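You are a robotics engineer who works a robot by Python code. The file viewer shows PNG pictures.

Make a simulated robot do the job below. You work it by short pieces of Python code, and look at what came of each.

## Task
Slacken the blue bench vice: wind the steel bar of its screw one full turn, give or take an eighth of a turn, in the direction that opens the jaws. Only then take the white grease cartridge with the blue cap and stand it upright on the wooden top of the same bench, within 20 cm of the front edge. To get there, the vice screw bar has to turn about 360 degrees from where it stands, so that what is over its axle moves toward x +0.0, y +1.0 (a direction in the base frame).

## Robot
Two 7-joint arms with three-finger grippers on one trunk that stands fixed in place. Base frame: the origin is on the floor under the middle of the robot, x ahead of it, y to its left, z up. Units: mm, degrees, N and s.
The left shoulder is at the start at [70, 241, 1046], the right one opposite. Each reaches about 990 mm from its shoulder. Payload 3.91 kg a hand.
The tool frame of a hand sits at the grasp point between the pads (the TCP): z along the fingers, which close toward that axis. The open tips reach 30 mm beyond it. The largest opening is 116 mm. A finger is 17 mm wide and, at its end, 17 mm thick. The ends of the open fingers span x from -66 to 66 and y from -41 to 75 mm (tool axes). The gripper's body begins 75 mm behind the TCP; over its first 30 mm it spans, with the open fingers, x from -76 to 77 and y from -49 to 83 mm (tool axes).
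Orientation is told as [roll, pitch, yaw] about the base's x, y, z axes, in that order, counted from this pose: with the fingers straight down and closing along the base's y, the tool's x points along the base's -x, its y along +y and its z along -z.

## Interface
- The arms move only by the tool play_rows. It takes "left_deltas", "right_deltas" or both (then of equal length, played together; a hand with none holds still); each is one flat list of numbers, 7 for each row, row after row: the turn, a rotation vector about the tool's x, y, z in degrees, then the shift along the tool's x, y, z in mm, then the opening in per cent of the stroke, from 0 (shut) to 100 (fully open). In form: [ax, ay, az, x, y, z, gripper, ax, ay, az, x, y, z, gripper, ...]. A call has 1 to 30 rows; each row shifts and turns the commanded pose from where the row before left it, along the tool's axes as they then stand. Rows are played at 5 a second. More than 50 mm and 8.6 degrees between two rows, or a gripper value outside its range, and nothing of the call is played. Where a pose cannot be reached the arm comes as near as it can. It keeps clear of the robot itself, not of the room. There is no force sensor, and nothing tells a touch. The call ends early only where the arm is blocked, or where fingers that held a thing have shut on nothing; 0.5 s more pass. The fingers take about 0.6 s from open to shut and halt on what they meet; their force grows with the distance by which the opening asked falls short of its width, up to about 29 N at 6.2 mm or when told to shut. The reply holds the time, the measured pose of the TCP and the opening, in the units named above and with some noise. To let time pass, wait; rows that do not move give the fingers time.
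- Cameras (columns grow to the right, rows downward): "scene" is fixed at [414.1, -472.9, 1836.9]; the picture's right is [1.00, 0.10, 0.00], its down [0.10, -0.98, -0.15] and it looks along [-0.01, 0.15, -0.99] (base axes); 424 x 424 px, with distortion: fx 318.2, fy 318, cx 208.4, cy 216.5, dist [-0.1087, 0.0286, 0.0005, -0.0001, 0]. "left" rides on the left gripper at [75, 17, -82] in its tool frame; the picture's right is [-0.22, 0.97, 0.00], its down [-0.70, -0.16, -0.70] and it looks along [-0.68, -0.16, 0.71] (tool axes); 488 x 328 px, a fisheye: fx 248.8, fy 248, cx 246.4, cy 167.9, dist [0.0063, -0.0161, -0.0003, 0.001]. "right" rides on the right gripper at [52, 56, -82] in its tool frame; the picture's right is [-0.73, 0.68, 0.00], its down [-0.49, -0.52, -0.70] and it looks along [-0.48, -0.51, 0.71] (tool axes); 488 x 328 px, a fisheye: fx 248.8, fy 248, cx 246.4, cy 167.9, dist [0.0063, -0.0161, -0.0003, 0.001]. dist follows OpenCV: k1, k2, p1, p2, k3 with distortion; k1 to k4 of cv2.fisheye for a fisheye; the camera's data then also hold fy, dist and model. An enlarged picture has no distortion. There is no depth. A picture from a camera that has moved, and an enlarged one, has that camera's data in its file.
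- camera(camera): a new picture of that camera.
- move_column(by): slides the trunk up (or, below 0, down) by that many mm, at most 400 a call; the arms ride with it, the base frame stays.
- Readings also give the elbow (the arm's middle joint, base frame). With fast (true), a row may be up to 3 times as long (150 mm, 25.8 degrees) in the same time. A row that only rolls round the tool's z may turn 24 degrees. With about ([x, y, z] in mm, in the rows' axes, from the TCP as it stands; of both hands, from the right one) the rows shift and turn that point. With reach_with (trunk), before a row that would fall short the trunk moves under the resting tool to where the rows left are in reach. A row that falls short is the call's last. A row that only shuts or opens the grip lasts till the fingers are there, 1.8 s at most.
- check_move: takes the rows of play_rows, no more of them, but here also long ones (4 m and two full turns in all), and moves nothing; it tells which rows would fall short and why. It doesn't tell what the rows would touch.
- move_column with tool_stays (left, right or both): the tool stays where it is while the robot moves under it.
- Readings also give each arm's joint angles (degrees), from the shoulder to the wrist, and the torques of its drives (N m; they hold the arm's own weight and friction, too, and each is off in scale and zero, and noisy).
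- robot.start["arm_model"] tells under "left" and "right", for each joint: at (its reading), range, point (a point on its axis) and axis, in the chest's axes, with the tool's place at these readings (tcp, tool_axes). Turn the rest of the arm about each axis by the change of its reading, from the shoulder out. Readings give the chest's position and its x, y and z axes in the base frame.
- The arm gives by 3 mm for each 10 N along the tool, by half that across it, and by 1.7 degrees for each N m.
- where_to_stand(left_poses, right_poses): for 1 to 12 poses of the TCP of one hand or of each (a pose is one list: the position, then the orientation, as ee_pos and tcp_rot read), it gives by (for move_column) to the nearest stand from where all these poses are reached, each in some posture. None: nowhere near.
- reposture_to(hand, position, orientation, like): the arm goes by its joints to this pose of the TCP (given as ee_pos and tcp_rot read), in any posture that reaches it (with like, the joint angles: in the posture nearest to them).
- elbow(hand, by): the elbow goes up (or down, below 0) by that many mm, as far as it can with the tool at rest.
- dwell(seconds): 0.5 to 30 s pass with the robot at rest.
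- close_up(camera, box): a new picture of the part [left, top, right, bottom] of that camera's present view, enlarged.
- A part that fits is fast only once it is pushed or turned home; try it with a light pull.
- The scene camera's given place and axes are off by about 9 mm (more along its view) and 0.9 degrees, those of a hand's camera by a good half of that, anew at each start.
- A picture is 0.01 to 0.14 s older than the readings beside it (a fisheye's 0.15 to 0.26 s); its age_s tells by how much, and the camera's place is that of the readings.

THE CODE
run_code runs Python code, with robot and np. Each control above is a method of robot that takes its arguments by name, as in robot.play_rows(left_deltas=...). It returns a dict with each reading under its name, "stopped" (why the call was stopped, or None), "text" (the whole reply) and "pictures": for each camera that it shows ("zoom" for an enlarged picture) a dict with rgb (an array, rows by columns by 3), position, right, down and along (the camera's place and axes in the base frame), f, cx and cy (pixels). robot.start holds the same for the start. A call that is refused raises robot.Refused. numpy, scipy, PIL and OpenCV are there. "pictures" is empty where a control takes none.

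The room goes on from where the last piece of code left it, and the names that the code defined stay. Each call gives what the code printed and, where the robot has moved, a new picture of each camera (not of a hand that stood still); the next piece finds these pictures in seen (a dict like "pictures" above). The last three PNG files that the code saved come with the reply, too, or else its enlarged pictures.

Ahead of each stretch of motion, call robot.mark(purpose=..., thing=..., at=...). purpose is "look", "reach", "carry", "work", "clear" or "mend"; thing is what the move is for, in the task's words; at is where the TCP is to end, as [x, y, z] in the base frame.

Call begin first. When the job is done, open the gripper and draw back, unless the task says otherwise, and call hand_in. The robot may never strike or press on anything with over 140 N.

Request:
begin()

```text
The code runs in /workdir/runs/start0.
t: 0.0
left_ee_pos: [579.2, -33.8, 1126.6]
left_tcp_rot: [-0.1, 0.0, 0.2]
left_width: 115.8
left_joint angles: [157.0, -9.2, 29.3, 72.5, 26.9, -99.7, 61.6]
left_joint torques: [18.09, 7.73, 0.64, -11.9, -0.23, 0.14, 0.17]
left_elbow: [239.4, 166.7, 1368.5]
right_ee_pos: [352.0, -530.4, 1038.3]
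right_tcp_rot: [0.0, 0.0, -0.1]
right_width: 116.1
right_joint angles: [169.9, -7.1, -53.6, 116.3, 35.0, -75.4, -38.0]
right_joint torques: [10.28, -8.85, -3.12, -10.57, -0.2, 0.0, 0.13]
right_elbow: [154.9, -223.3, 1407.5]
trunk travel left (down, up): [-583.0, 257.0]
chest position: [2.9, -0.9, 1045.3]
chest axes: [[1.0, 0.0004, -0.003], [-0.0004, 1.0, 0.0014], [0.003, -0.0014, 1.0]]
at 0 s; pictures: scene, right, left
```

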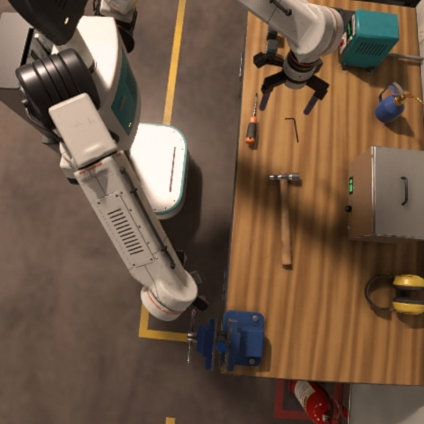

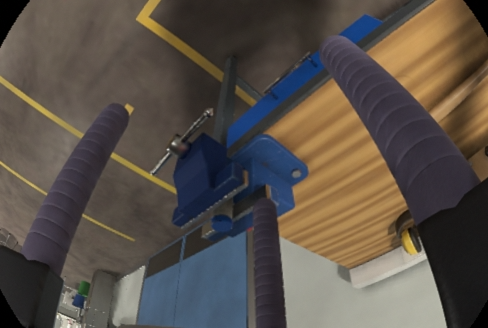

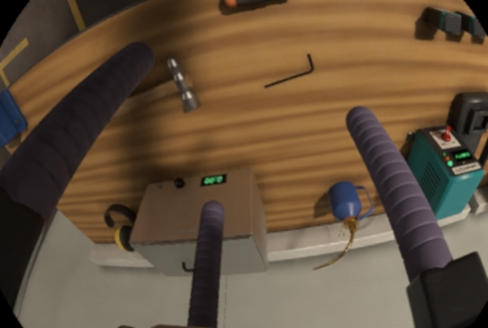

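```python
import json
s=robot.start
print(s.keys())
print(json.dumps(s['arm_model'],default=lambda o:o.tolist()))
for k,p in s['pictures'].items():
    print(k,{a:b for a,b in p.items() if a!='rgb'})
from PIL import Image
z1=robot.close_up(camera='scene',box=[175,295,275,395])
z2=robot.close_up(camera='right',box=[135,95,315,255])
for z in (z1,z2): print({a:b for a,b in z['pictures']['zoom'].items() if a!='rgb'}, z['pictures']['zoom']['rgb'].shape)
```

```text
dict_keys(['stopped', 'text', 't', 'left_ee_pos', 'left_tcp_rot', 'left_width', 'left_joint angles', 'left_joint torques', 'left_elbow', 'right_ee_pos', 'right_tcp_rot', 'right_width', 'right_joint angles', 'right_joint torques', 'right_elbow', 'trunk travel left (down, up)', 'chest position', 'chest axes', 'pictures', 'arm_model'])
{"left": {"at": [156.97, -9.15, 29.35, 72.54, 26.9, -99.69, 61.58], "range": [[-66.0, 170.0], [-23.0, 147.0], [-147.0, 147.0], [2.0, 144.0], [-164.0, 164.0], [-164.0, 164.0], [-172.0, 172.0]], "point": [[66.8, 166.5, 0.3], [66.8, 242.4, 0.2], [109.4, 224.9, 101.3], [233.9, 168.3, 323.7], [344.6, 104.5, 341.2], [570.6, -30.5, 310.0], [570.9, -30.6, 255.0]], "axis": [[0.0, -1.0, 0.0014], [-0.9215, 0.0005, 0.3884], [-0.3834, 0.1578, -0.91], [0.5055, 0.8605, -0.0638], [-0.8524, 0.5095, 0.1178], [-0.7642, -0.4117, 0.4964], [-0.006, 0.002, 1.0]], "slides": [false, false, false, false, false, false, false], "tcp": [571.9, -31.0, 85.0], "tool_axes": [[-1.0, -0.0008, -0.006], [-0.0008, 1.0, -0.002], [0.006, -0.002, -1.0]]}, "right": {"at": [169.9, -7.11, -53.61, 116.25, 35.0, -75.42, -37.98], "range": [[-66.0, 170.0], [-23.0, 147.0], [-147.0, 147.0], [2.0, 144.0], [-164.0, 164.0], [-164.0, 164.0], [-172.0, 172.0]], "point": [[66.8, -163.6, 0.8], [66.8, -239.5, 0.9], [85.8, -225.6, 109.4], [149.7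, -219.2, 362.5], [221.2, -323.3, 336.7], [344.2, -528.0, 221.4], [344.5, -528.1, 166.4]], "axis": [[0.0, -1.0, 0.0014], [0.985, -0.0002, -0.1723], [0.171, 0.1251, 0.9773], [0.7803, 0.5884, -0.2119], [0.4638, -0.7718, -0.435], [-0.5298, -0.6836, -0.502], [0.0056, -0.0017, -1.0]], "slides": [false, false, false, false, false, false, false], "tcp": [345.4, -528.3, -3.6], "tool_axes": [[-1.0, -0.0004, -0.0056], [-0.0004, 1.0, -0.0017], [0.0056, -0.0017, -1.0]]}}
scene {'position': array([ 414.1, -472.9, 1836.9]), 'right': array([0.9953, 0.0972, 0.    ]), 'down': array([ 0.096 , -0.9834, -0.1537]), 'along': array([-0.0149,  0.153 , -0.9881]), 'f': 318.2, 'cx': 208.4, 'cy': 216.5, 'fy': 318.0, 'dist': array([-1.087e-01,  2.860e-02,  5.000e-04, -1.000e-04,  0.000e+00]), 'model': 'radial', 'age_s': 0.039}
right {'position': array([ 300.1, -475.2, 1120.9]), 'right': array([ 7.312e-01,  6.822e-01, -1.000e-04]), 'down': array([ 0.488 , -0.523 ,  0.6989]), 'along': array([ 0.4767, -0.5111, -0.7152]), 'f': 248.8, 'cx': 246.4, 'cy': 167.9, 'fy': 248.0, 'dist': array([ 0.0063, -0.0161, -0.0003,  0.001 ]), 'model': 'fisheye', 'age_s': 0.223}
left {'position': array([ 502.3,  -17.1, 1208.7]), 'right': array([0.2226, 0.9749, 0.0016]), 'down': array([ 0.6977, -0.1605,  0.6982]), 'along': array([ 0.681 , -0.1543, -0.7158]), 'f': 248.8, 'cx': 246.4, 'cy': 167.9, 'fy': 248.0, 'dist': array([ 0.0063, -0.0161, -0.0003,  0.001 ]), 'model': 'fisheye', 'age_s': 0.157}
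{'position': array([ 414.1, -472.9, 1836.9]), 'right': array([0.9953, 0.0972, 0.    ]), 'down': array([ 0.096 , -0.9834, -0.1537]), 'along': array([-0.0149,  0.153 , -0.9881]), 'f': 1267.9, 'cx': 142.9, 'cy': -315.0, 'age_s': 0.039} (424, 424, 3)
{'position': array([ 300.1, -475.2, 1120.9]), 'right': array([ 7.312e-01,  6.822e-01, -1.000e-04]), 'down': array([ 0.488 , -0.523 ,  0.6989]), 'along': array([ 0.4767, -0.5111, -0.7152]), 'f': 611.2, 'cx': 307.3, 'cy': 222.6, 'age_s': 0.223} (488, 488, 3)
at 0 s; pictures: 002_zoom.png, 003_zoom.png
```

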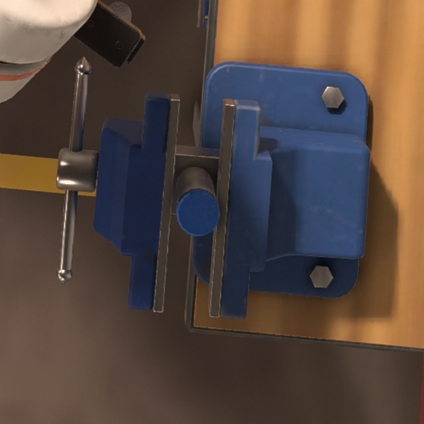

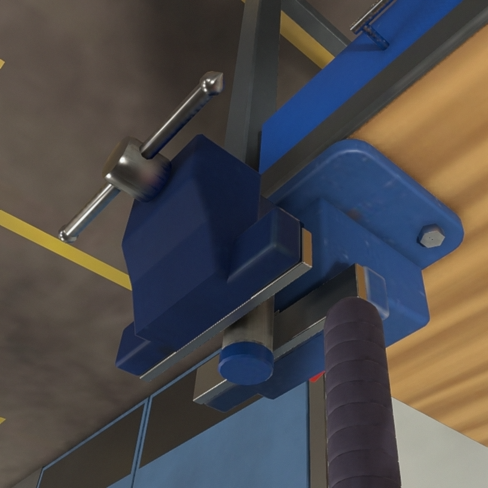

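```python
import cv2
from scipy.spatial.transform import Rotation as Rot
def ray(p,u,v):
    if 'dist' in p and p.get('model'):
        K=np.array([[p['f'],0,p['cx']],[0,p.get('fy',p['f']),p['cy']],[0,0,1]])
        pt=np.array([[[u,v]]],float)
        if p['model']=='fisheye': x,y=cv2.fisheye.undistortPoints(pt,K,np.array(p['dist']))[0,0]
        else: x,y=cv2.undistortPoints(pt,K,np.array(p['dist']))[0,0]
    else: x,y=(u-p['cx'])/p['f'],(v-p['cy'])/p['f']
    d=x*np.array(p['right'])+y*np.array(p['down'])+np.array(p['along'])
    return np.array(p['position'],float),d/np.linalg.norm(d)
def proj(p,X):
    X=np.atleast_2d(np.array(X,float))-p['position']
    C=np.stack([X@p['right'],X@p['down'],X@p['along']],1)
    if 'dist' in p and p.get('model'):
        K=np.array([[p['f'],0,p['cx']],[0,p.get('fy',p['f']),p['cy']],[0,0,1]])
        if p['model']=='fisheye': return cv2.fisheye.projectPoints(C[None],np.zeros(3),np.zeros(3),K,np.array(p['dist']))[0][0]
        return cv2.projectPoints(C,np.zeros(3),np.zeros(3),K,np.array(p['dist']))[0][:,0]
    return C[:,:2]/C[:,2:]*p['f']+[p['cx'],p['cy']]
def tri(*rs):
    A=np.zeros((3,3));b=np.zeros(3)
    for o,d in rs:
        M=np.eye(3)-np.outer(d,d);A+=M;b+=M@o
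    X=np.linalg.solve(A,b)
    return X.round(1),[round(float(np.linalg.norm(np.cross(X-o,d))),1) for o,d in rs]
def onplane(r,ax,val):
    o,d=r;return o+d*(val-o[ax])/d[ax]
S1=z1['pictures']['zoom'];R1=z2['pictures']['zoom']
pairs={'barL':((83,67),(212,83)),'barR':((65,275),(68,235)),'cap':((198,213),(246,366)),'hubfront':((60,168),(123,163)),'bolt':((333,97),(432,237)),
'mjawL':((179,95),(311,265)),'mjawR':((162,312),(142,381)),'fjawL':((225,100),(357,265)),'fjawR':((210,317),(194,400))}
for k,(a,b) in pairs.items(): print(k,tri(ray(S1,*a),ray(R1,*b)))
def zoom(cam,box,name=None,sc=2):
    z=robot.close_up(camera=cam,box=box)['pictures']['zoom']
    if name: Image.fromarray(z['rgb']).resize((z['rgb'].shape[1]*sc,z['rgb'].shape[0]*sc),Image.LANCZOS).save(name)
    return z
S2=zoom('scene',[178,300,248,370],'a.png')
R2=zoom('right',[140,100,225,185],'b.png')
R3=zoom('right',[170,160,280,250],'c.png')
```

```text
barL (array([ 378. , -615.5,  866.9]), [6.5, 6.5])
barR (array([ 379.2, -760.5,  864.5]), [6.6, 6.6])
cap (array([ 466.9, -690.4,  948. ]), [6.5, 6.5])
hubfront (array([ 370.3, -685.2,  871.1]), [4.2, 4.2])
bolt (array([ 570.9, -628.3,  828. ]), [8.7, 8.7])
mjawL (array([ 447.6, -619.6,  936. ]), [7.8, 7.8])
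mjawR (array([ 447.3, -758.4,  935.3]), [8.2, 8.2])
fjawL (array([ 482.1, -623.3,  912.2]), [6.9, 6.9])
fjawR (array([ 481.3, -758.7,  933.7]), [6.7, 6.7])
at 0 s; pictures: a.png, b.png, c.png
```

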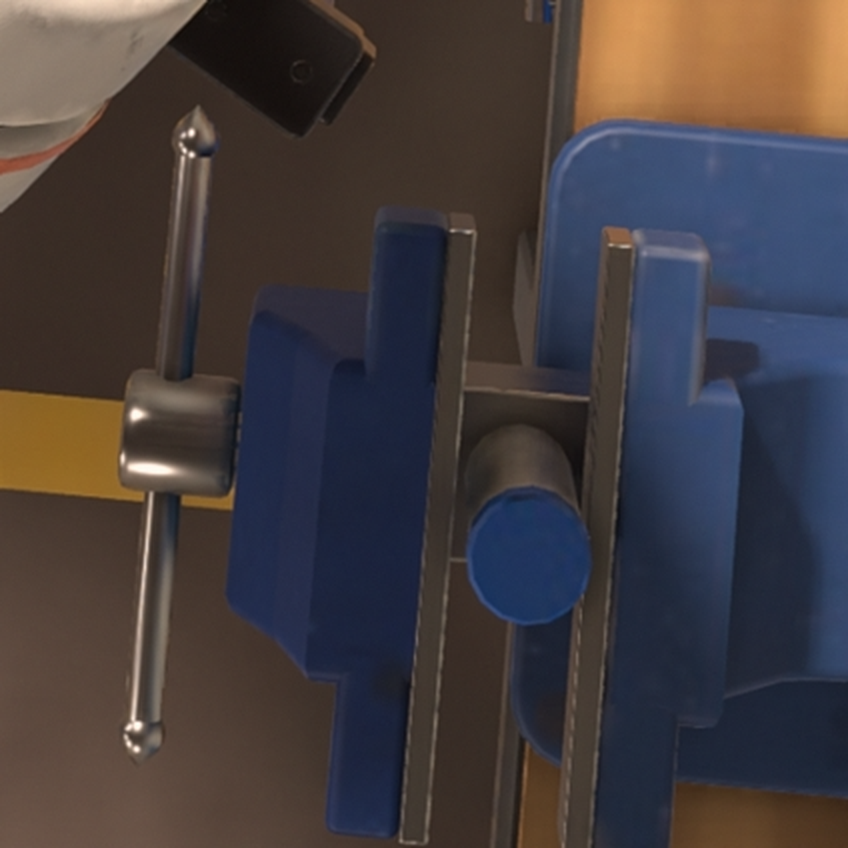

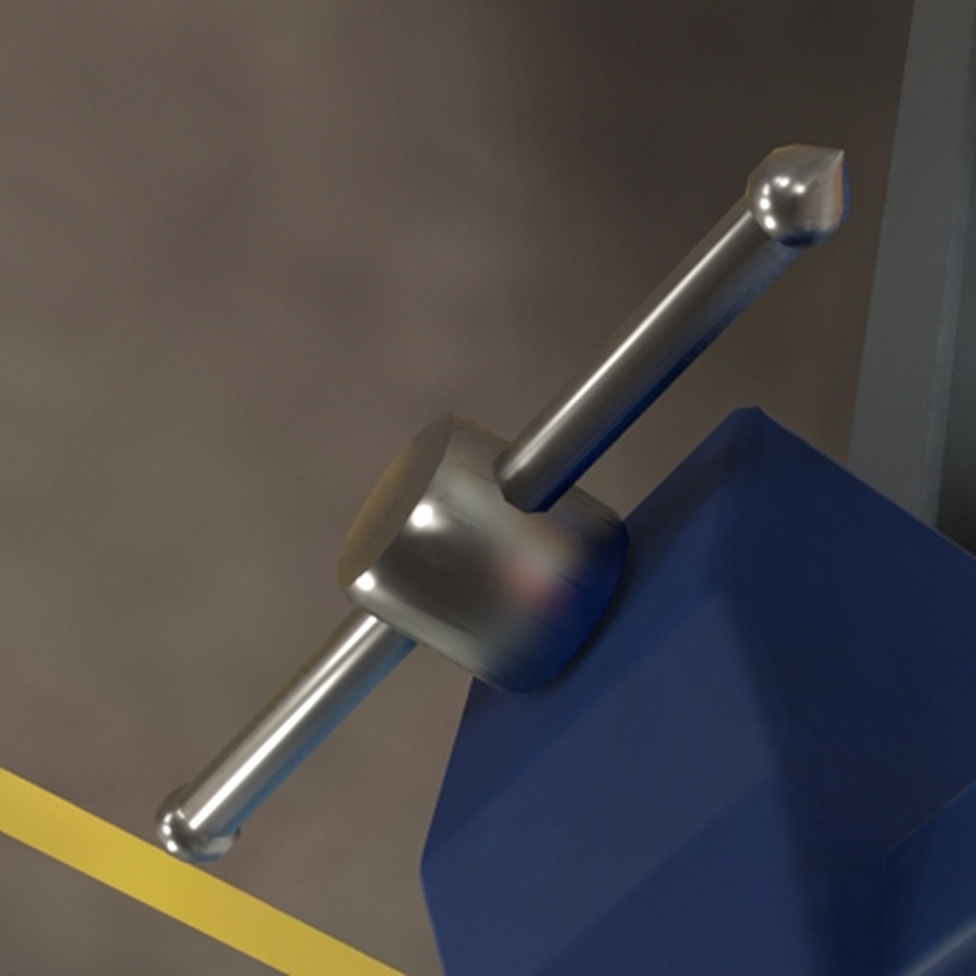

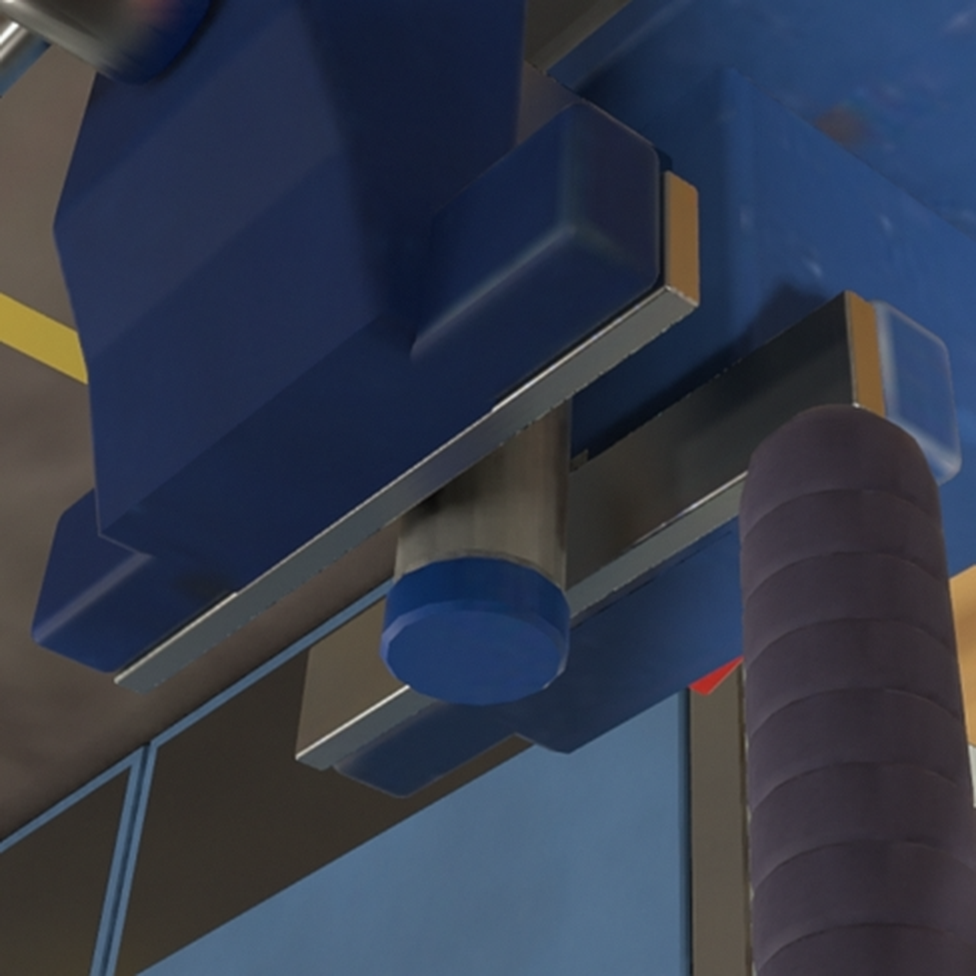

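```python
from scipy.optimize import least_squares
AM=s['arm_model']['right']
R0=np.diag([-1.,1,-1])
def Rof(rpy): return Rot.from_euler('xyz',rpy,degrees=True).as_matrix()@R0
def rpyof(R): return Rot.from_matrix(R@R0.T).as_euler('xyz',degrees=True)
chestP=np.array(s['chest position']);chestA=np.array(s['chest axes']).T
def fk(q,cp=None,ca=None):
    cp=chestP if cp is None else cp; ca=chestA if ca is None else ca
    R=np.eye(3);t=np.zeros(3);pts=[]
    for i in range(7):
        a=np.array(AM['axis'][i]);a/=np.linalg.norm(a);p=np.array(AM['point'][i])
        pts.append(cp+ca@(R@p+t))
        Ri=Rot.from_rotvec(a*np.radians(q[i]-AM['at'][i])).as_matrix()
        t=R@(p-Ri@p)+t;R=R@Ri
    return cp+ca@(R@np.array(AM['tcp'])+t),ca@R@np.array(AM['tool_axes']).T,np.array(pts)
q0=np.array(s['right_joint angles'])
print(fk(q0))
rng=np.array(AM['range'])
def Rf(phi): return Rof([0,-90,0])@Rot.from_euler('z',phi,degrees=True).as_matrix()
def ik(P,R,qi,w=0.01,free7=False):
    lo,hi=rng[:,0].copy(),rng[:,1].copy()
    if free7: lo[6],hi[6]=-1000,1000
    def f(q):
        p,r,_=fk(q)
        return np.r_[p-P,300*Rot.from_matrix(r@R.T).as_rotvec(),w*(q-qi)]
    r=least_squares(f,np.clip(qi,lo+.01,hi-.01),bounds=(lo,hi))
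    return r.x,np.linalg.norm(r.fun[:6])
np.set_printoptions(precision=1,suppress=True,linewidth=160)
rs=np.random.RandomState(0);sol=[]
for i in range(60):
    q,e=ik(np.array([358,-688,866.]),Rf(0),rs.uniform(rng[:,0],rng[:,1]),free7=True)
    if e<1: sol.append((q,fk(q)[2][3]))
for q,el in sorted(sol,key=lambda a:(a[0][5]>0,a[1][2])): print(q,el)
```

```text
(array([ 348.34814787, -528.84486188, 1039.55009551]), array([[-1.00001726e+00, -9.32812461e-04,  2.30330586e-03],
       [-9.18181261e-04,  1.00000207e+00,  3.98616300e-04],
       [-2.30379055e-03,  3.97514388e-04, -1.00001987e+00]]), array([[  69.76784   , -164.4744    , 1045.67056   ],
       [  69.7985    , -240.37454   , 1045.6643    ],
       [  89.1188688 , -226.63806837, 1154.12912058],
       [ 153.78024261, -220.60893559, 1407.04620282],
       [ 225.22561886, -324.62438276, 1380.75589672],
       [ 347.88994976, -529.01702144, 1264.55419656],
       [ 348.00863274, -529.00159898, 1209.5531162 ]]))
[   1.9   11.   -98.   110.6  -63.5 -100.5 -387. ] [  86.1 -342.4  688.8]
[   2.7   10.9  -97.7  110.6  -63.6 -101.5  -26.6] [  91.  -341.8  688.9]
[  18.6    9.8  -90.3  110.6  -63.8 -122.8  -18.4] [ 184.7 -335.1  705.3]
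[  19.2    9.8  -90.   110.6  -63.8 -123.7  -18. ] [ 188.3 -335.1  706.5]
[  21.2    9.8  -89.1  110.6  -63.5 -126.5  -16.8] [ 199.6 -335.2  710.7]
[  40.    11.4  -80.6  110.6  -53.3 -160.5    1.2] [ 294.8 -345.2  769.2]
[ -37.1   21.7 -112.8  110.6  -47.5  -55.   -51.6] [-120.9 -405.3  772.8]
[  41.1   11.6  -80.   110.6  -51.1 -164.     3.7] [ 299.9 -346.4  773.9]
[  41.1   11.6  -80.   110.6  -51.1 -164.     3.7] [ 299.9 -346.4  773.9]
[  41.1   11.6  -80.   110.6  -51.1 -164.     3.7] [ 299.9 -346.4  773.9]
[ -47.6   26.  -115.4  110.6  -36.7  -45.2  -62.8] [-156.9 -429.3  820. ]
[ 116.4  147.    62.5  110.6  -10.4  -35.4 -447.2] [-187.4 -466.3  901.2]
[116.4 147.   62.5 110.6 -10.4 -35.4 -87.2] [-187.4 -466.3  901.2]
[ -66.    34.  -117.6  110.6   -5.4  -34.6  268.5] [-189.4 -471.5  913.7]
[ -66.    34.  -117.6  110.6   -5.4  -34.6  268.5] [-189.4 -471.5  913.7]
[ 104.6  142.    62.4  110.6   14.9  -33.9 -108.2] [-191.2 -491.2  962.1]
[ 72.9 131.1  68.  110.6  67.  -48.8 219.9] [-144.3 -539.4 1098.7]
[ 67.4 129.7  69.8 110.6  72.9 -52.5 218. ] [-130.8 -544.9 1117. ]
[ 54.  127.   74.7 110.6  85.  -61.4 215.8] [ -95.  -555.  1154.8]
[ 121.4   41.   -62.9  110.6 -160.2 -164.   -78.8] [ 299.8 -504.8 1168.8]
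[ -58.6  139.   117.1  110.6 -160.2 -164.   -78.8] [ 299.8 -504.9 1168.8]
[  43.6  125.5   79.   110.6   93.   -68.3 -144.3] [ -65.2 -560.1 1178.2]
[  33.2  124.6   83.6  110.6  100.4  -75.2 -143.5] [ -33.6 -563.4 1197.4]
[  29.2  124.4   85.5  110.6  103.1  -77.9 -142.9] [ -21.2 -564.1 1203.6]
[ 27.2 124.3  86.4 110.6 104.5 -79.2 217.4] [ -15.1 -564.4 1206.4]
[ -19.6  127.7  107.   110.6  139.1 -113.8 -126.8] [ 146.8 -552.1 1232.7]
[ 170.    53.8  -76.8  110.6  130.8 -105.8  228.2] [ 110.8 -557.8 1234.3]
[ 170.    53.8  -76.8  110.6  130.8 -105.8 -131.8] [ 110.8 -557.8 1234.3]
[  -0.6   11.3  -99.1  110.6   57.6   97.4 -267.6] [  71.6 -344.6  689.1]
[  7.9  10.3 -95.3 110.6  46.6 108.3  86.6] [ 122.3 -338.2  691.1]
[  -6.7   12.4 -101.8  110.6   65.    89.8   95.6] [  35.3 -351.2  692.7]
[ -13.7   14.  -104.7  110.6   73.4   81.3   98.4] [  -5.1 -360.7  702.2]
[ -20.7   16.  -107.4  110.6   81.8   73.1  100.1] [ -43.6 -372.2  717.4]
[ 41.1  11.6 -80.  110.6 -19.7 164.   35.1] [ 299.8 -346.4  773.8]
[ -40.7   23.2 -113.8  110.6  108.6   51.5   97.8] [-134.5 -413.4  788.1]
[116.4 147.   62.5 110.6 151.5  35.4  74.7] [-187.4 -466.3  901.2]
[116.4 147.   62.5 110.6 151.5  35.4  74.7] [-187.4 -466.3  901.2]
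[116.4 147.   62.5 110.6 151.5  35.4  74.7] [-187.4 -466.3  901.2]
[116.4 147.   62.5 110.6 151.5  35.4  74.7] [-187.4 -466.3  901.2]
[ -66.    34.  -117.6  110.6  156.8   34.7   70.8] [-189.4 -471.6  913.7]
[ -66.    34.  -117.6  110.6  156.8   34.7   70.8] [-189.4 -471.6  913.7]
[112.4 145.3  62.3 110.6 160.5  34.3  68. ] [-190.4 -475.1  922.2]
[  94.9  138.1   63.2  110.6 -164.    36.5   38.5] [-184.1 -509.1 1009.2]
[  75.7  131.8   67.2  110.6 -140.8   47.1   16.6] [-150.7 -536.3 1088.8]
[  72.2  130.9   68.2  110.6 -138.1   49.3   13.8] [-142.7 -540.1 1101. ]
[ 121.4   41.   -62.9  110.6 -128.9  164.   -47.4] [ 299.8 -504.9 1168.9]
[  48.   126.1   77.1  110.6 -125.8   65.4    0. ] [ -77.9 -558.2 1169. ]
[ 128.5   43.6  -63.9  110.6 -121.7  149.7  -38. ] [ 272.9 -516.6 1188.7]
[ 130.7   44.4  -64.3  110.6 -120.5  146.2  -36.1] [ 264.1 -520.1 1194.2]
[ 138.2   46.8  -66.   110.6 -117.9  136.2  -31.1] [ 234.1 -530.5 1209.6]
[  22.3  124.2   88.6  110.6 -119.6   82.5   -9.2] [   0.3 -564.8 1212.9]
[ 146.9   49.3  -68.4  110.6 -116.5  126.5  -26.9] [ 199.2 -540.5 1222.3]
[   9.6  124.4   94.5  110.6 -117.8   91.2  347. ] [  42.  -564.1 1225.8]
[ 164.7   53.   -74.7  110.6 -116.   110.1 -380.4] [ 130.5 -554.9 1233.9]
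at 0 s; pictures: none, as the robot has not moved
```

```python
Image.fromarray(s['pictures']['scene']['rgb']).resize((1060,1060),Image.LANCZOS).save('a.png')
Image.fromarray(s['pictures']['right']['rgb']).resize((1220,820),Image.LANCZOS).save('b.png')
S3=zoom('scene',[240,20,345,125],'c.png')
```

```text
at 0 s; pictures: a.png, b.png, c.png
```

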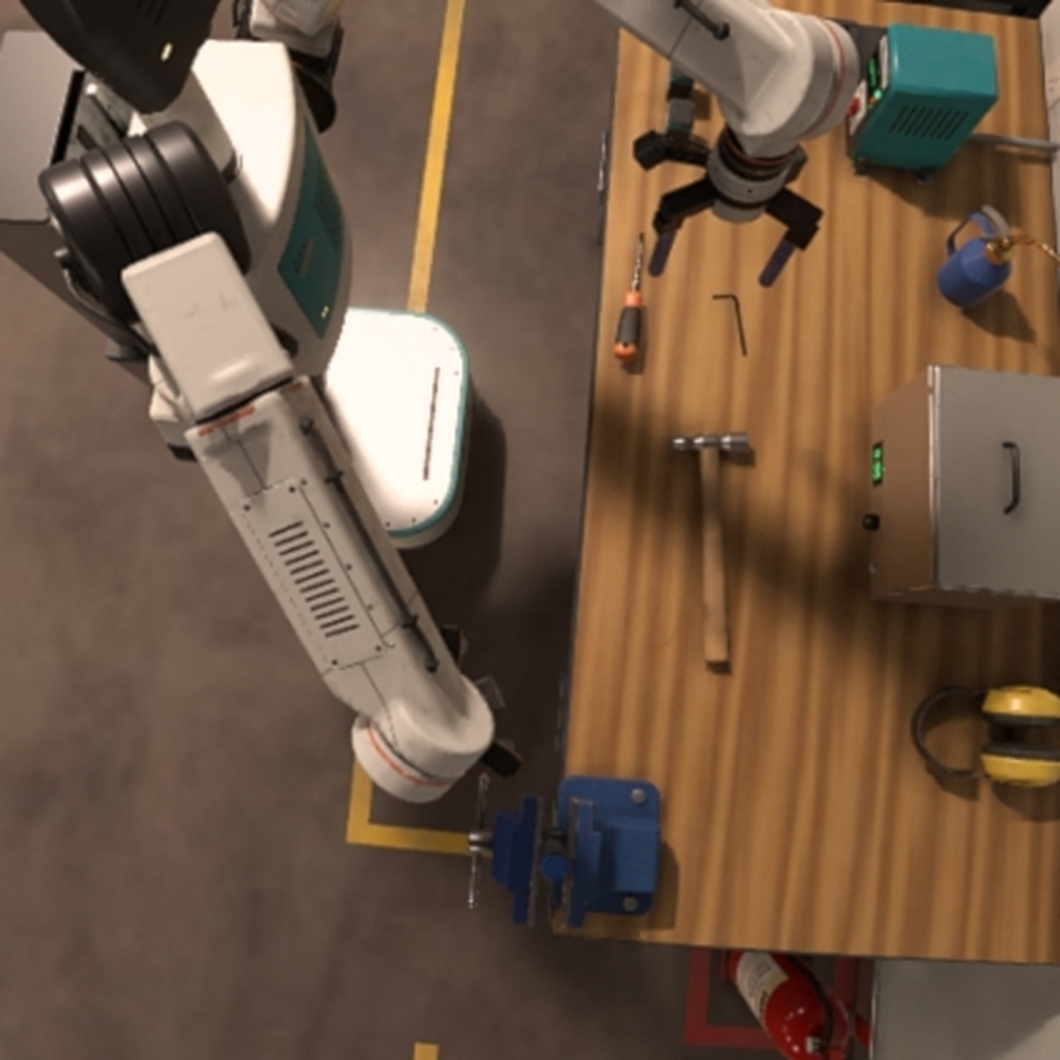

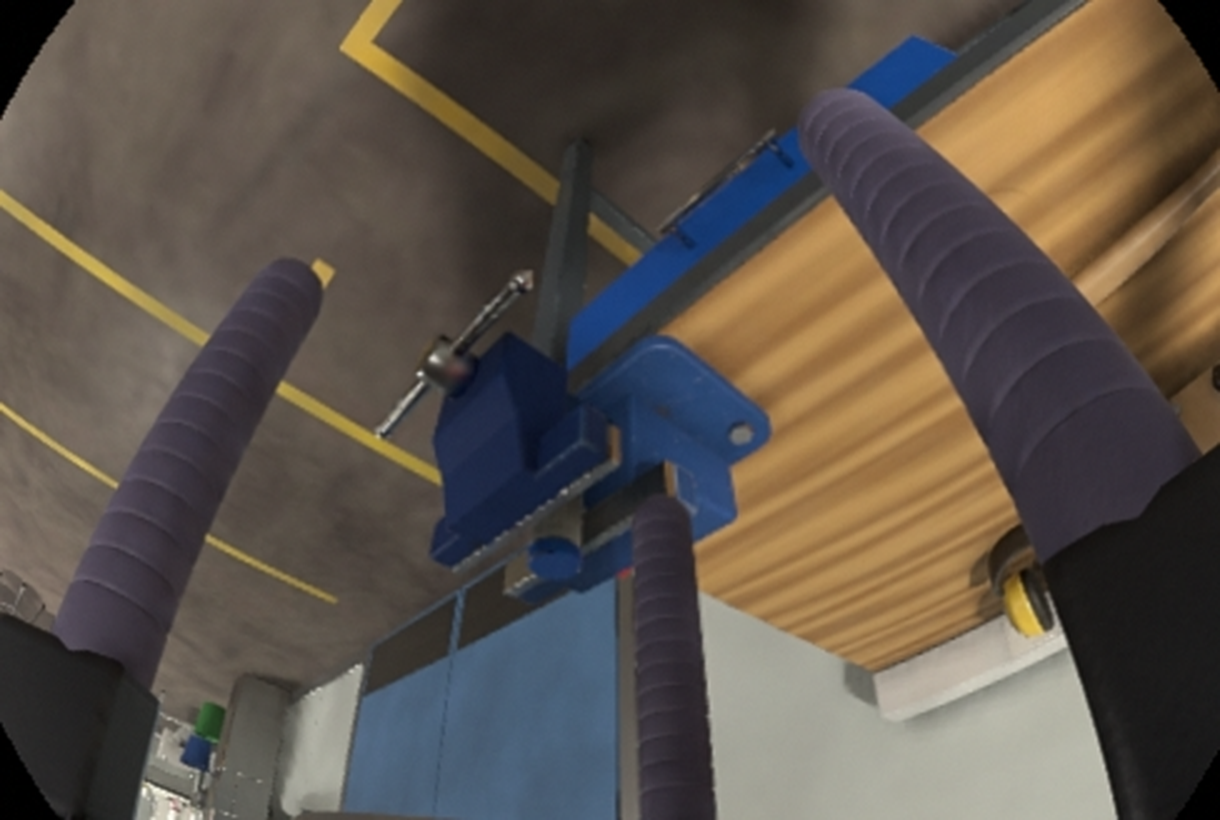

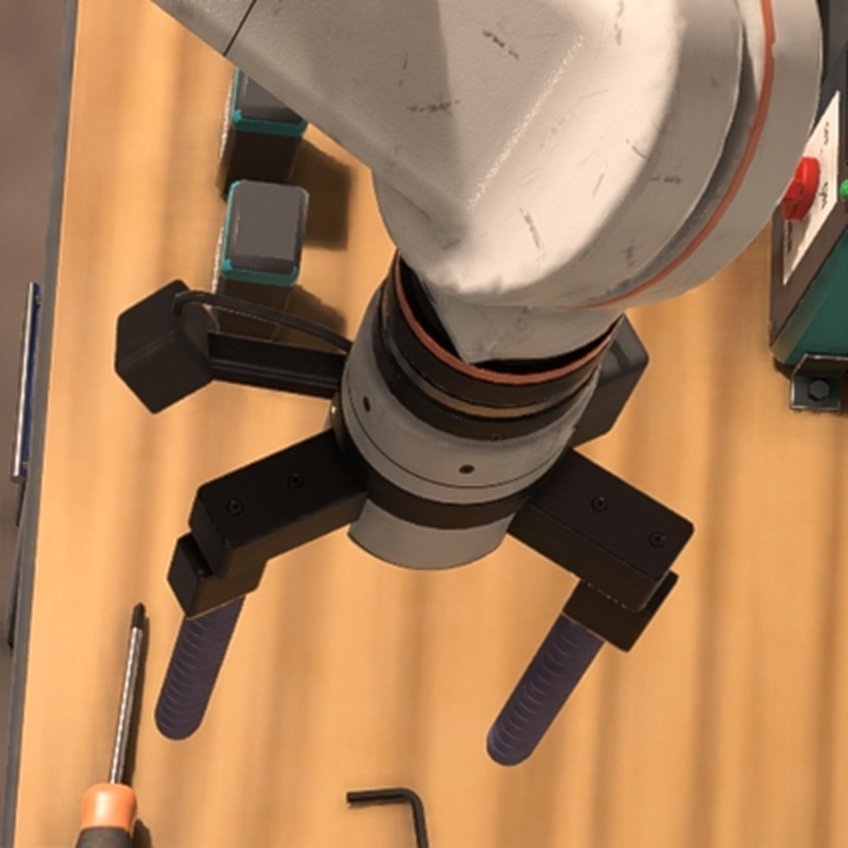

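```python
P0=np.array(s['right_ee_pos']);Rs=Rof(s['right_tcp_rot'])
pr=s['pictures']['right']
camT=Rs.T@(pr['position']-P0); camR=Rs.T@np.stack([pr['right'],pr['down'],pr['along']],1)
np.set_printoptions(precision=3)
print(camT,camR)
def toolcam(p,x=np.zeros(6)):
    q=dict(p);R=camR@Rot.from_rotvec(np.radians(x[3:6])).as_matrix()
    q['position']=camT+x[:3];q['right'],q['down'],q['along']=R.T
    return q
fc=[66.5*np.array([np.cos(a),np.sin(a),0]) for a in np.radians([90,210,330])]
def capsule_mask(p,fc,r=8.5):
    H,W=p['rgb'].shape[:2];u,v=np.meshgrid(np.arange(W),np.arange(H))
    d=((u-p['cx'])/p['f'])[...,None]*p['right']+((v-p['cy'])/p['f'])[...,None]*p['down']+p['along'];d/=np.linalg.norm(d,axis=2,keepdims=True)
    m=np.zeros((H,W),bool)
    for c in fc:
        for z in np.arange(-50,21.6,0.5):
            m|=np.linalg.norm(np.cross(c+[0,0,z]-p['position'],d),axis=2)<r
    return m
FZ=[zoom('right',b) for b in ([305,25,485,205],[215,190,325,300],[10,90,180,260])]
for n,z in zip('abc',FZ):
    m=capsule_mask(toolcam(z),fc);im=z['rgb'].copy()
    cs,_=cv2.findContours(m.astype(np.uint8),cv2.RETR_LIST,cv2.CHAIN_APPROX_NONE);cv2.drawContours(im,cs,-1,(0,255,0),1)
    Image.fromarray(im).resize((976,976),Image.LANCZOS).save(n+'.png')
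```

```text
[ 51.996  55.109 -82.6  ] [[-0.73  -0.489 -0.478]
 [ 0.683 -0.522 -0.51 ]
 [ 0.    -0.699  0.715]]
at 0 s; pictures: a.png, b.png, c.png
```

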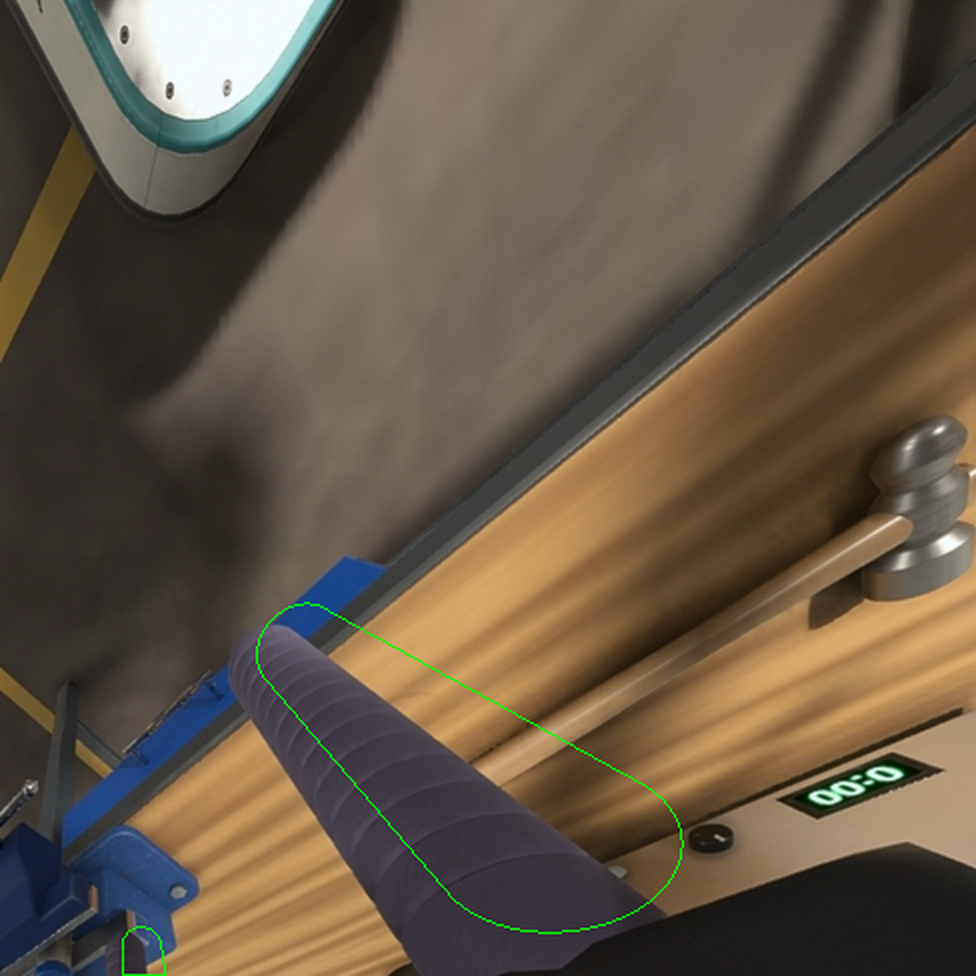

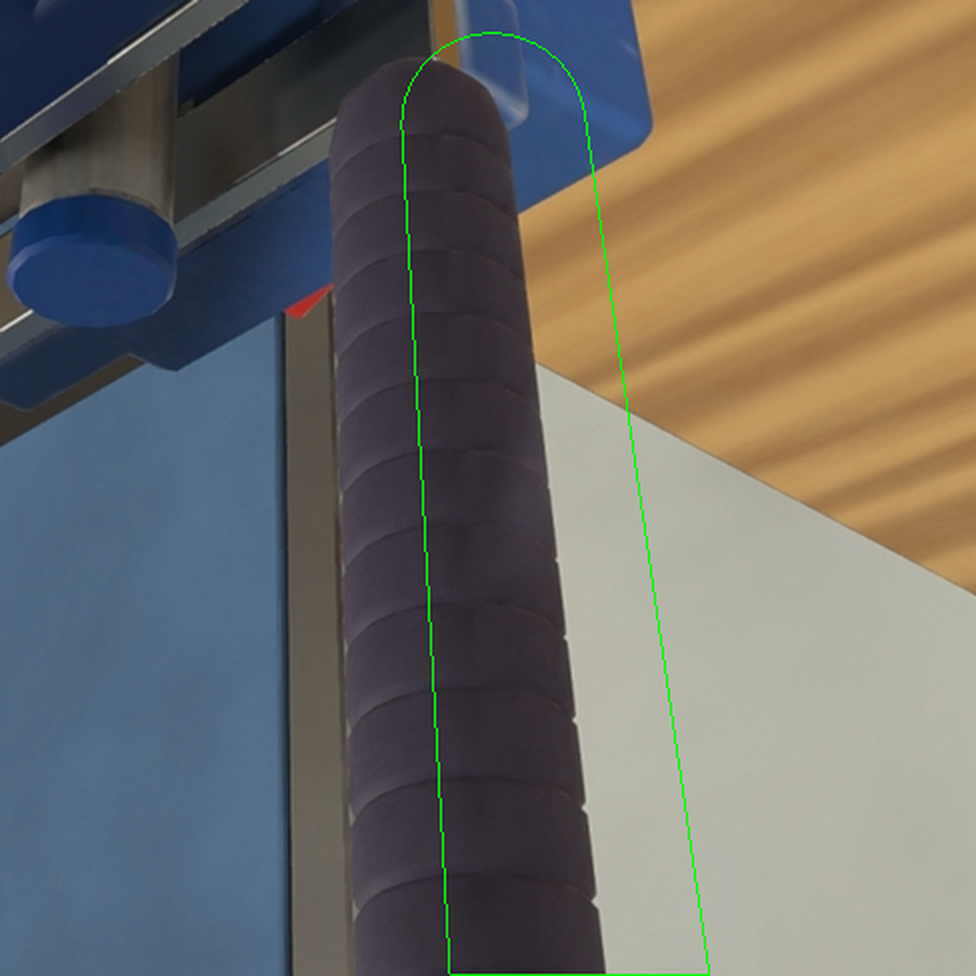

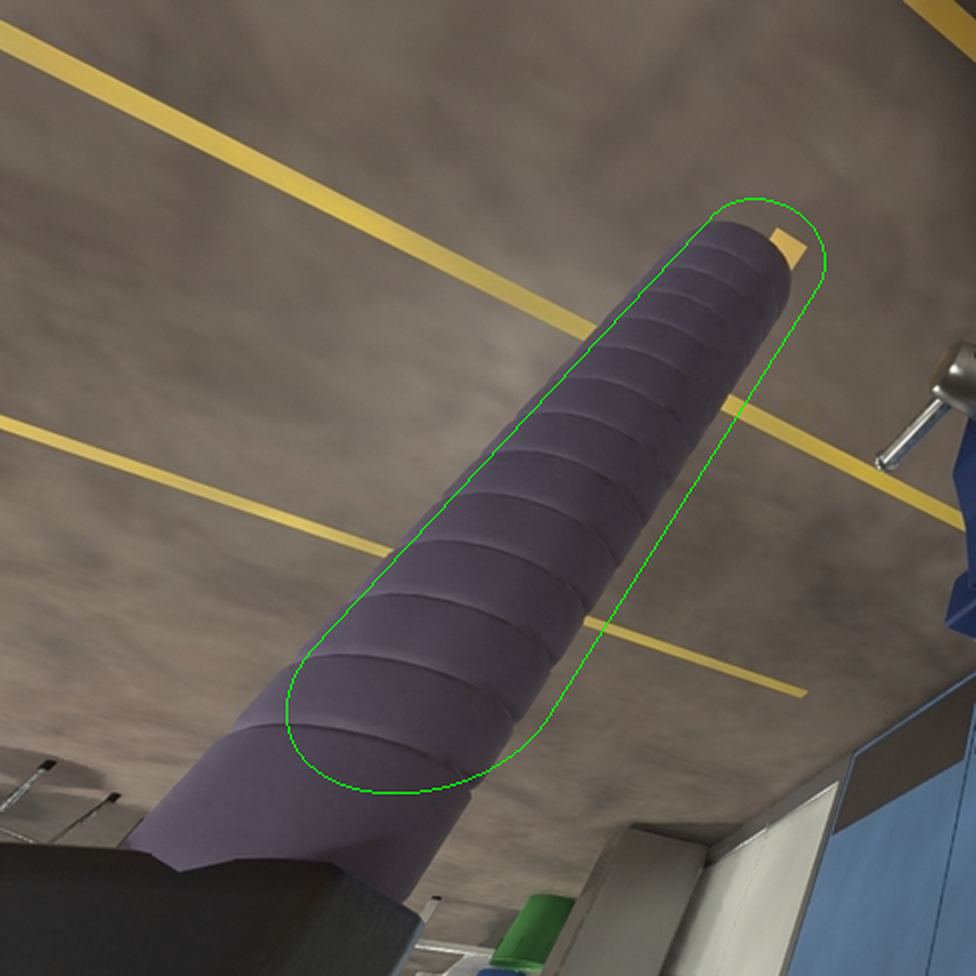

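```python
E=[[(300,637),(470,770),(620,880),(660,912),(235,690),(290,778),(340,857),(400,952)],
[(330,160),(336,380),(345,620),(354,940),(510,150),(535,360),(563,620),(603,950)],
[(690,237),(590,338),(400,545),(250,705),(140,828),(785,298),(720,408),(583,625),(480,785),(415,890)]]
E=[(np.array(e)-.5)/2 for e in E]
def resE(x,E):
    out=[]
    for z,e,c in zip(FZ,E,fc):
        p=toolcam(z,x)
        for u,v in e:
            o,d=ray(p,u,v);n=np.cross(d,[0,0,1]);n/=np.linalg.norm(n)
            out.append(abs((c-o)@n)-x[6])
    return np.array(out)
def fitE(E): return least_squares(lambda x:np.r_[resE(x,E)/0.15,x[:3]/4,x[3:6]/.5,(x[6]-8.5)/.3],np.r_[np.zeros(6),8.5],loss='soft_l1')
r=fitE(E);print(r.x,resE(r.x,E))
from scipy.ndimage import map_coordinates,gaussian_filter
def refine_line(img,a,b,n=25,w=4):
    a=np.array(a,float);b=np.array(b,float);t=(b-a)/np.linalg.norm(b-a);nn=np.array([-t[1],t[0]]);out=[]
    g=gaussian_filter(img.astype(float),(.7,.7,0));ss=np.arange(-w,w+.01,.1)
    for k in np.linspace(0,1,n):
        c=a+(b-a)*k;pts=c+ss[:,None]*nn
        v=np.stack([map_coordinates(g[...,j],pts[:,::-1].T,order=3,mode='nearest') for j in range(3)],1)
        gr=np.linalg.norm(np.gradient(v,axis=0),axis=1);out.append(pts[gr.argmax()])
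    return np.array(out)
E2=[]
for z,e in zip(FZ,E):
    h=len(e)//2;E2.append(np.r_[refine_line(z['rgb'],e[0],e[h-1],15),refine_line(z['rgb'],e[h],e[-1],15)])
r=fitE(E2);print(r.x,np.median(abs(resE(r.x,E2))));xc=r.x[:6].copy()
for n,z,c in zip('abc',FZ,fc):
    p=toolcam(z,xc);im=np.array(Image.fromarray(z['rgb']).resize((976,976),Image.LANCZOS))
    for zz,rr,col in((30,6.5,(255,0,0)),(28,8.5,(0,255,0)),(0,8.5,(0,255,255)),(-40,8.5,(0,255,0))):
        a=np.linspace(0,2*np.pi,60);uv=proj(p,c+np.stack([rr*np.cos(a),rr*np.sin(a),0*a+zz],1))*2+.5
        cv2.polylines(im,[uv.round().astype(np.int32)],True,col,1)
    Image.fromarray(im).save(n+'.png')
```

```text
[-0.667  6.639 -0.    -0.342  0.501  0.017  8.382] [-0.049 -0.174  0.171  0.101 -0.646 -0.117  0.09   0.259  0.036  0.1   -0.031  0.034 -0.024  0.062 -0.074  0.088 -0.822 -0.095 -0.034  0.15   0.023 -0.771
 -0.105  0.062  0.01   0.142]
[-0.489  6.218 -0.    -0.272  0.7   -0.027  8.472] 0.04928630590419569
at 0 s; pictures: a.png, b.png, c.png
```

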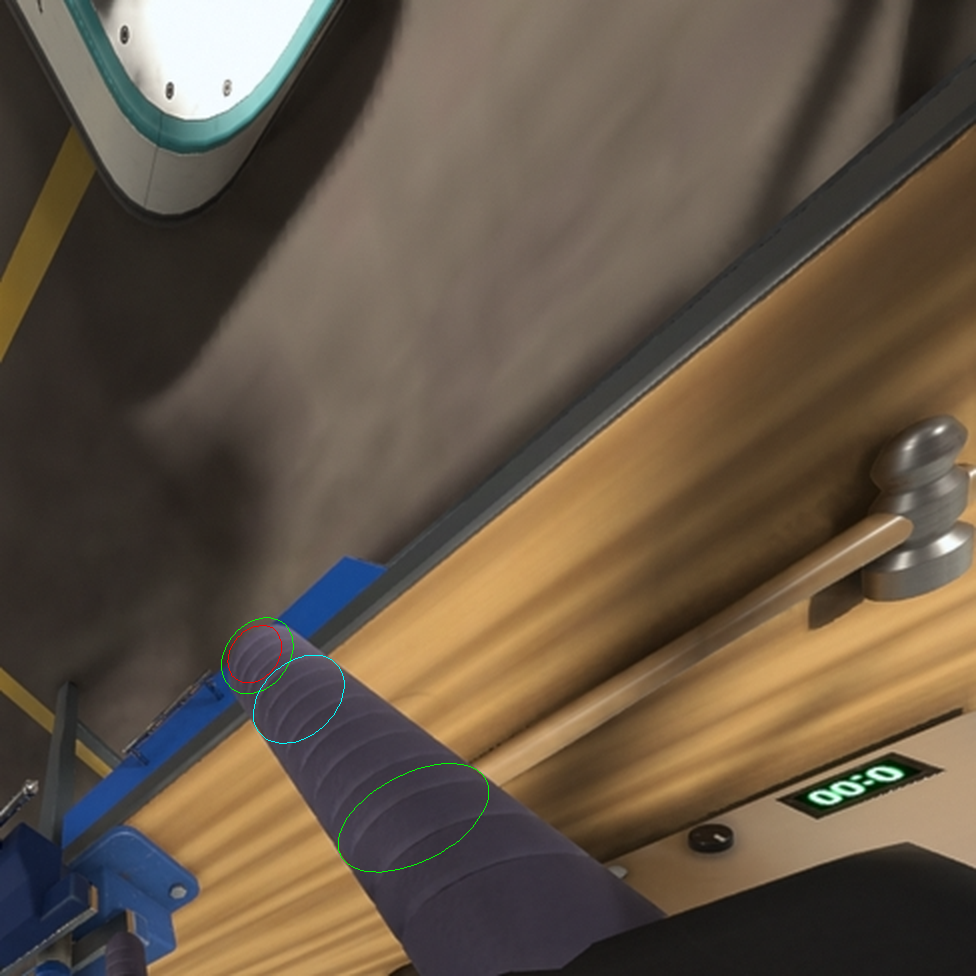

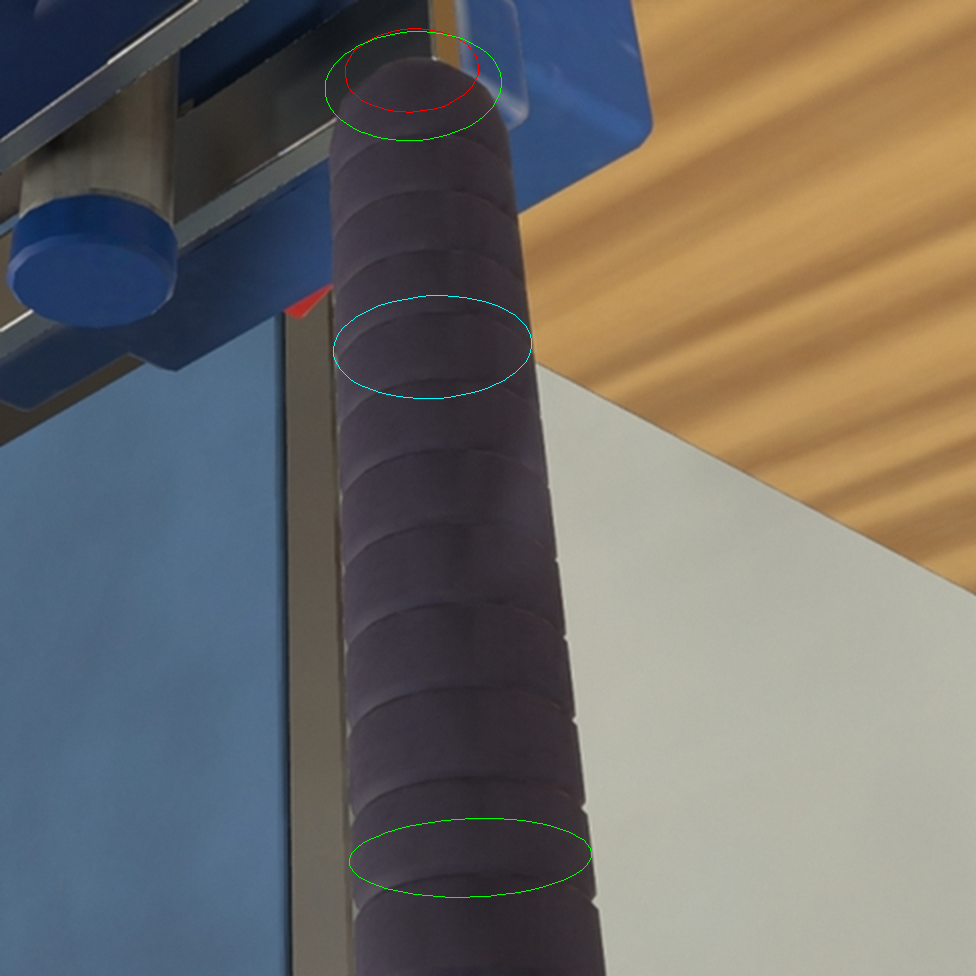

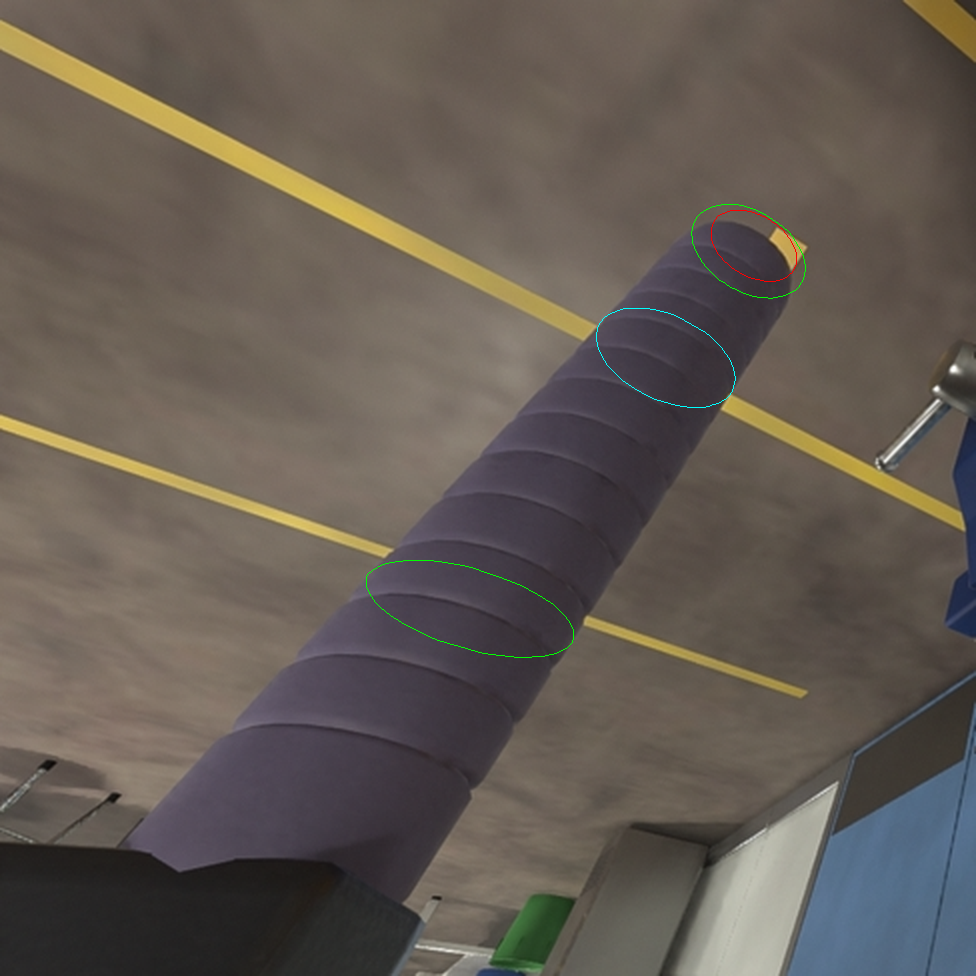

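```python
def corr(p,x,kind):
    q=dict(p);R=np.stack([p['right'],p['down'],p['along']],1)
    if kind=='scene': q['position']=p['position']+x[:3]
    else: q['position']=p['position']+R@camR.T@x[:3]
    q['right'],q['down'],q['along']=(R@Rot.from_rotvec(np.radians(x[3:6])).as_matrix()).T
    return q
h=lambda U,V:((U-.5)/2,(V-.5)/2)
g=lambda U,V:((U+.5)/2.5-.5,(V+.5)/2.5-.5)
ps=s['pictures']['scene']
obs=[] # name, kind, view id, picture, uv
def add(kind,vid,p,**kw):
    for k,uv in kw.items(): obs.append((k,kind,vid,p,uv))
add('scene',0,S2,barL=h(195,137),barR=h(143,738),cap=h(529,562),mL=h(474,215),mR=h(426,846),fL=h(604,240))
add('hand',0,R2,barL=h(798,196),barR=h(198,824))
add('hand',0,R3,cap=h(474,655),mL=h(698,303),mR=h(143,696),fL=h(857,406),fR=h(297,757))
add('scene',0,S1,bolt=(333,98),fR=(210,317))
add('hand',0,R1,bolt=(432,238))
add('scene',0,ps,ycorner=g(347,840),hamend=g(717,661))
add('hand',0,pr,ycorner=g(340,48))
PL=np.array(s['left_ee_pos']);RL=Rof(s['left_tcp_rot'])
known={'lf1':PL+RL@(fc[2]+[0,0,23]),'lf2':PL+RL@(fc[1]+[0,0,23])}
add('scene',0,S3,lf1=h(178,718),lf2=h(510,744))
def BA(verbose=True):
    cnt={}
    for o in obs: cnt[o[0]]=cnt.get(o[0],0)+1
    names=[n for n in cnt if cnt[n]>1 and n not in known]
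    vids=sorted({o[2] for o in obs if o[1]=='hand'})
    X0=[tri(*[ray(o[3],*o[4]) for o in obs if o[0]==n])[0] for n in names]
    nv=len(vids)
    def f(x,rep=False):
        xs,xh=x[:6],x[6:13];dv=x[13:13+6*nv].reshape(-1,6);X=dict(zip(names,x[13+6*nv:].reshape(-1,3)));X.update(known)
        out=[xs[:3]/[6,6,10],xs[3:]/.6,xh[:2]/4,[(xh[2]-.5)/1.5],xh[3:6]/.5,[(xh[6]-8.5)/.3],resE(xh,[e[::3] for e in E2])/.2,(dv/[.5,.5,.5,.1,.1,.1]).ravel()]
        for n,kind,vid,p,uv in obs:
            if n not in X: continue
            q=corr(p,xs,'scene') if kind=='scene' else corr(p,xh[:6]+dv[vids.index(vid)],'hand')
            o,d=ray(q,*uv);v=X[n]-o;e=np.cross(d,v/np.linalg.norm(v))
            out.append(e/(.001 if kind=='scene' else .002))
            if rep and np.linalg.norm(np.cross(d,v))>1: print('  res',n,kind,vid,np.linalg.norm(np.cross(d,v)).round(1))
        if 'ycorner' in X: out.append([X['ycorner'][2]/2])
        return X if rep else np.concatenate(out)
    r=least_squares(f,np.r_[np.zeros(6),xc,8.5,np.zeros(6*nv),np.ravel(X0)],loss='soft_l1',x_scale='jac')
    X=f(r.x,True)
    print('scene',r.x[:6],'hand',r.x[6:13])
    for n in names: print(n,X[n].round(1))
    return r.x[:6],r.x[6:12],X
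xs,xh,X=BA()
from scipy.spatial.transform import Slerp
cmdP=P0.copy();cmdR=Rof([0,0,0])
def rows_of(poses,P=None,R=None):
    P=cmdP if P is None else P;R=cmdR if R is None else R;out=[]
    for p,r,gr in poses:
        out+=list(np.degrees(Rot.from_matrix(R.T@r).as_rotvec()))+list(R.T@(np.array(p)-P))+[gr];P=np.array(p,float);R=r
    return [float(v) for v in out]
C=(X['barL']+X['barR'])/2
path=[([300,C[1]+55,C[2]+35],Rf(0),0)]+[([358,C[1]+58*np.cos(a),C[2]+58*np.sin(a)],Rf(0),0) for a in np.radians(np.arange(30,-345,-15))]
print(robot.check_move(right_deltas=rows_of(path))['text'])
```

```text
res mL scene 0 1.9
scene [ 6.292 -1.277 22.374 -0.292 -0.062  0.53 ] hand [-0.474  6.236  0.63  -0.331  0.747  0.065  8.483]
barL [ 384.4 -624.6  845.2]
barR [ 385.2 -777.7  843.5]
cap [ 476.6 -700.7  941. ]
mL [ 456.3 -626.6  926.2]
mR [ 458.  -771.8  924.7]
fL [ 489.6 -627.8  926.2]
fR [ 491.3 -771.8  924.1]
bolt [ 583.1 -633.8  819.5]
ycorner [  54.4 -916.5    0. ]
every row is in reach
at 0 s; pictures: scene
```

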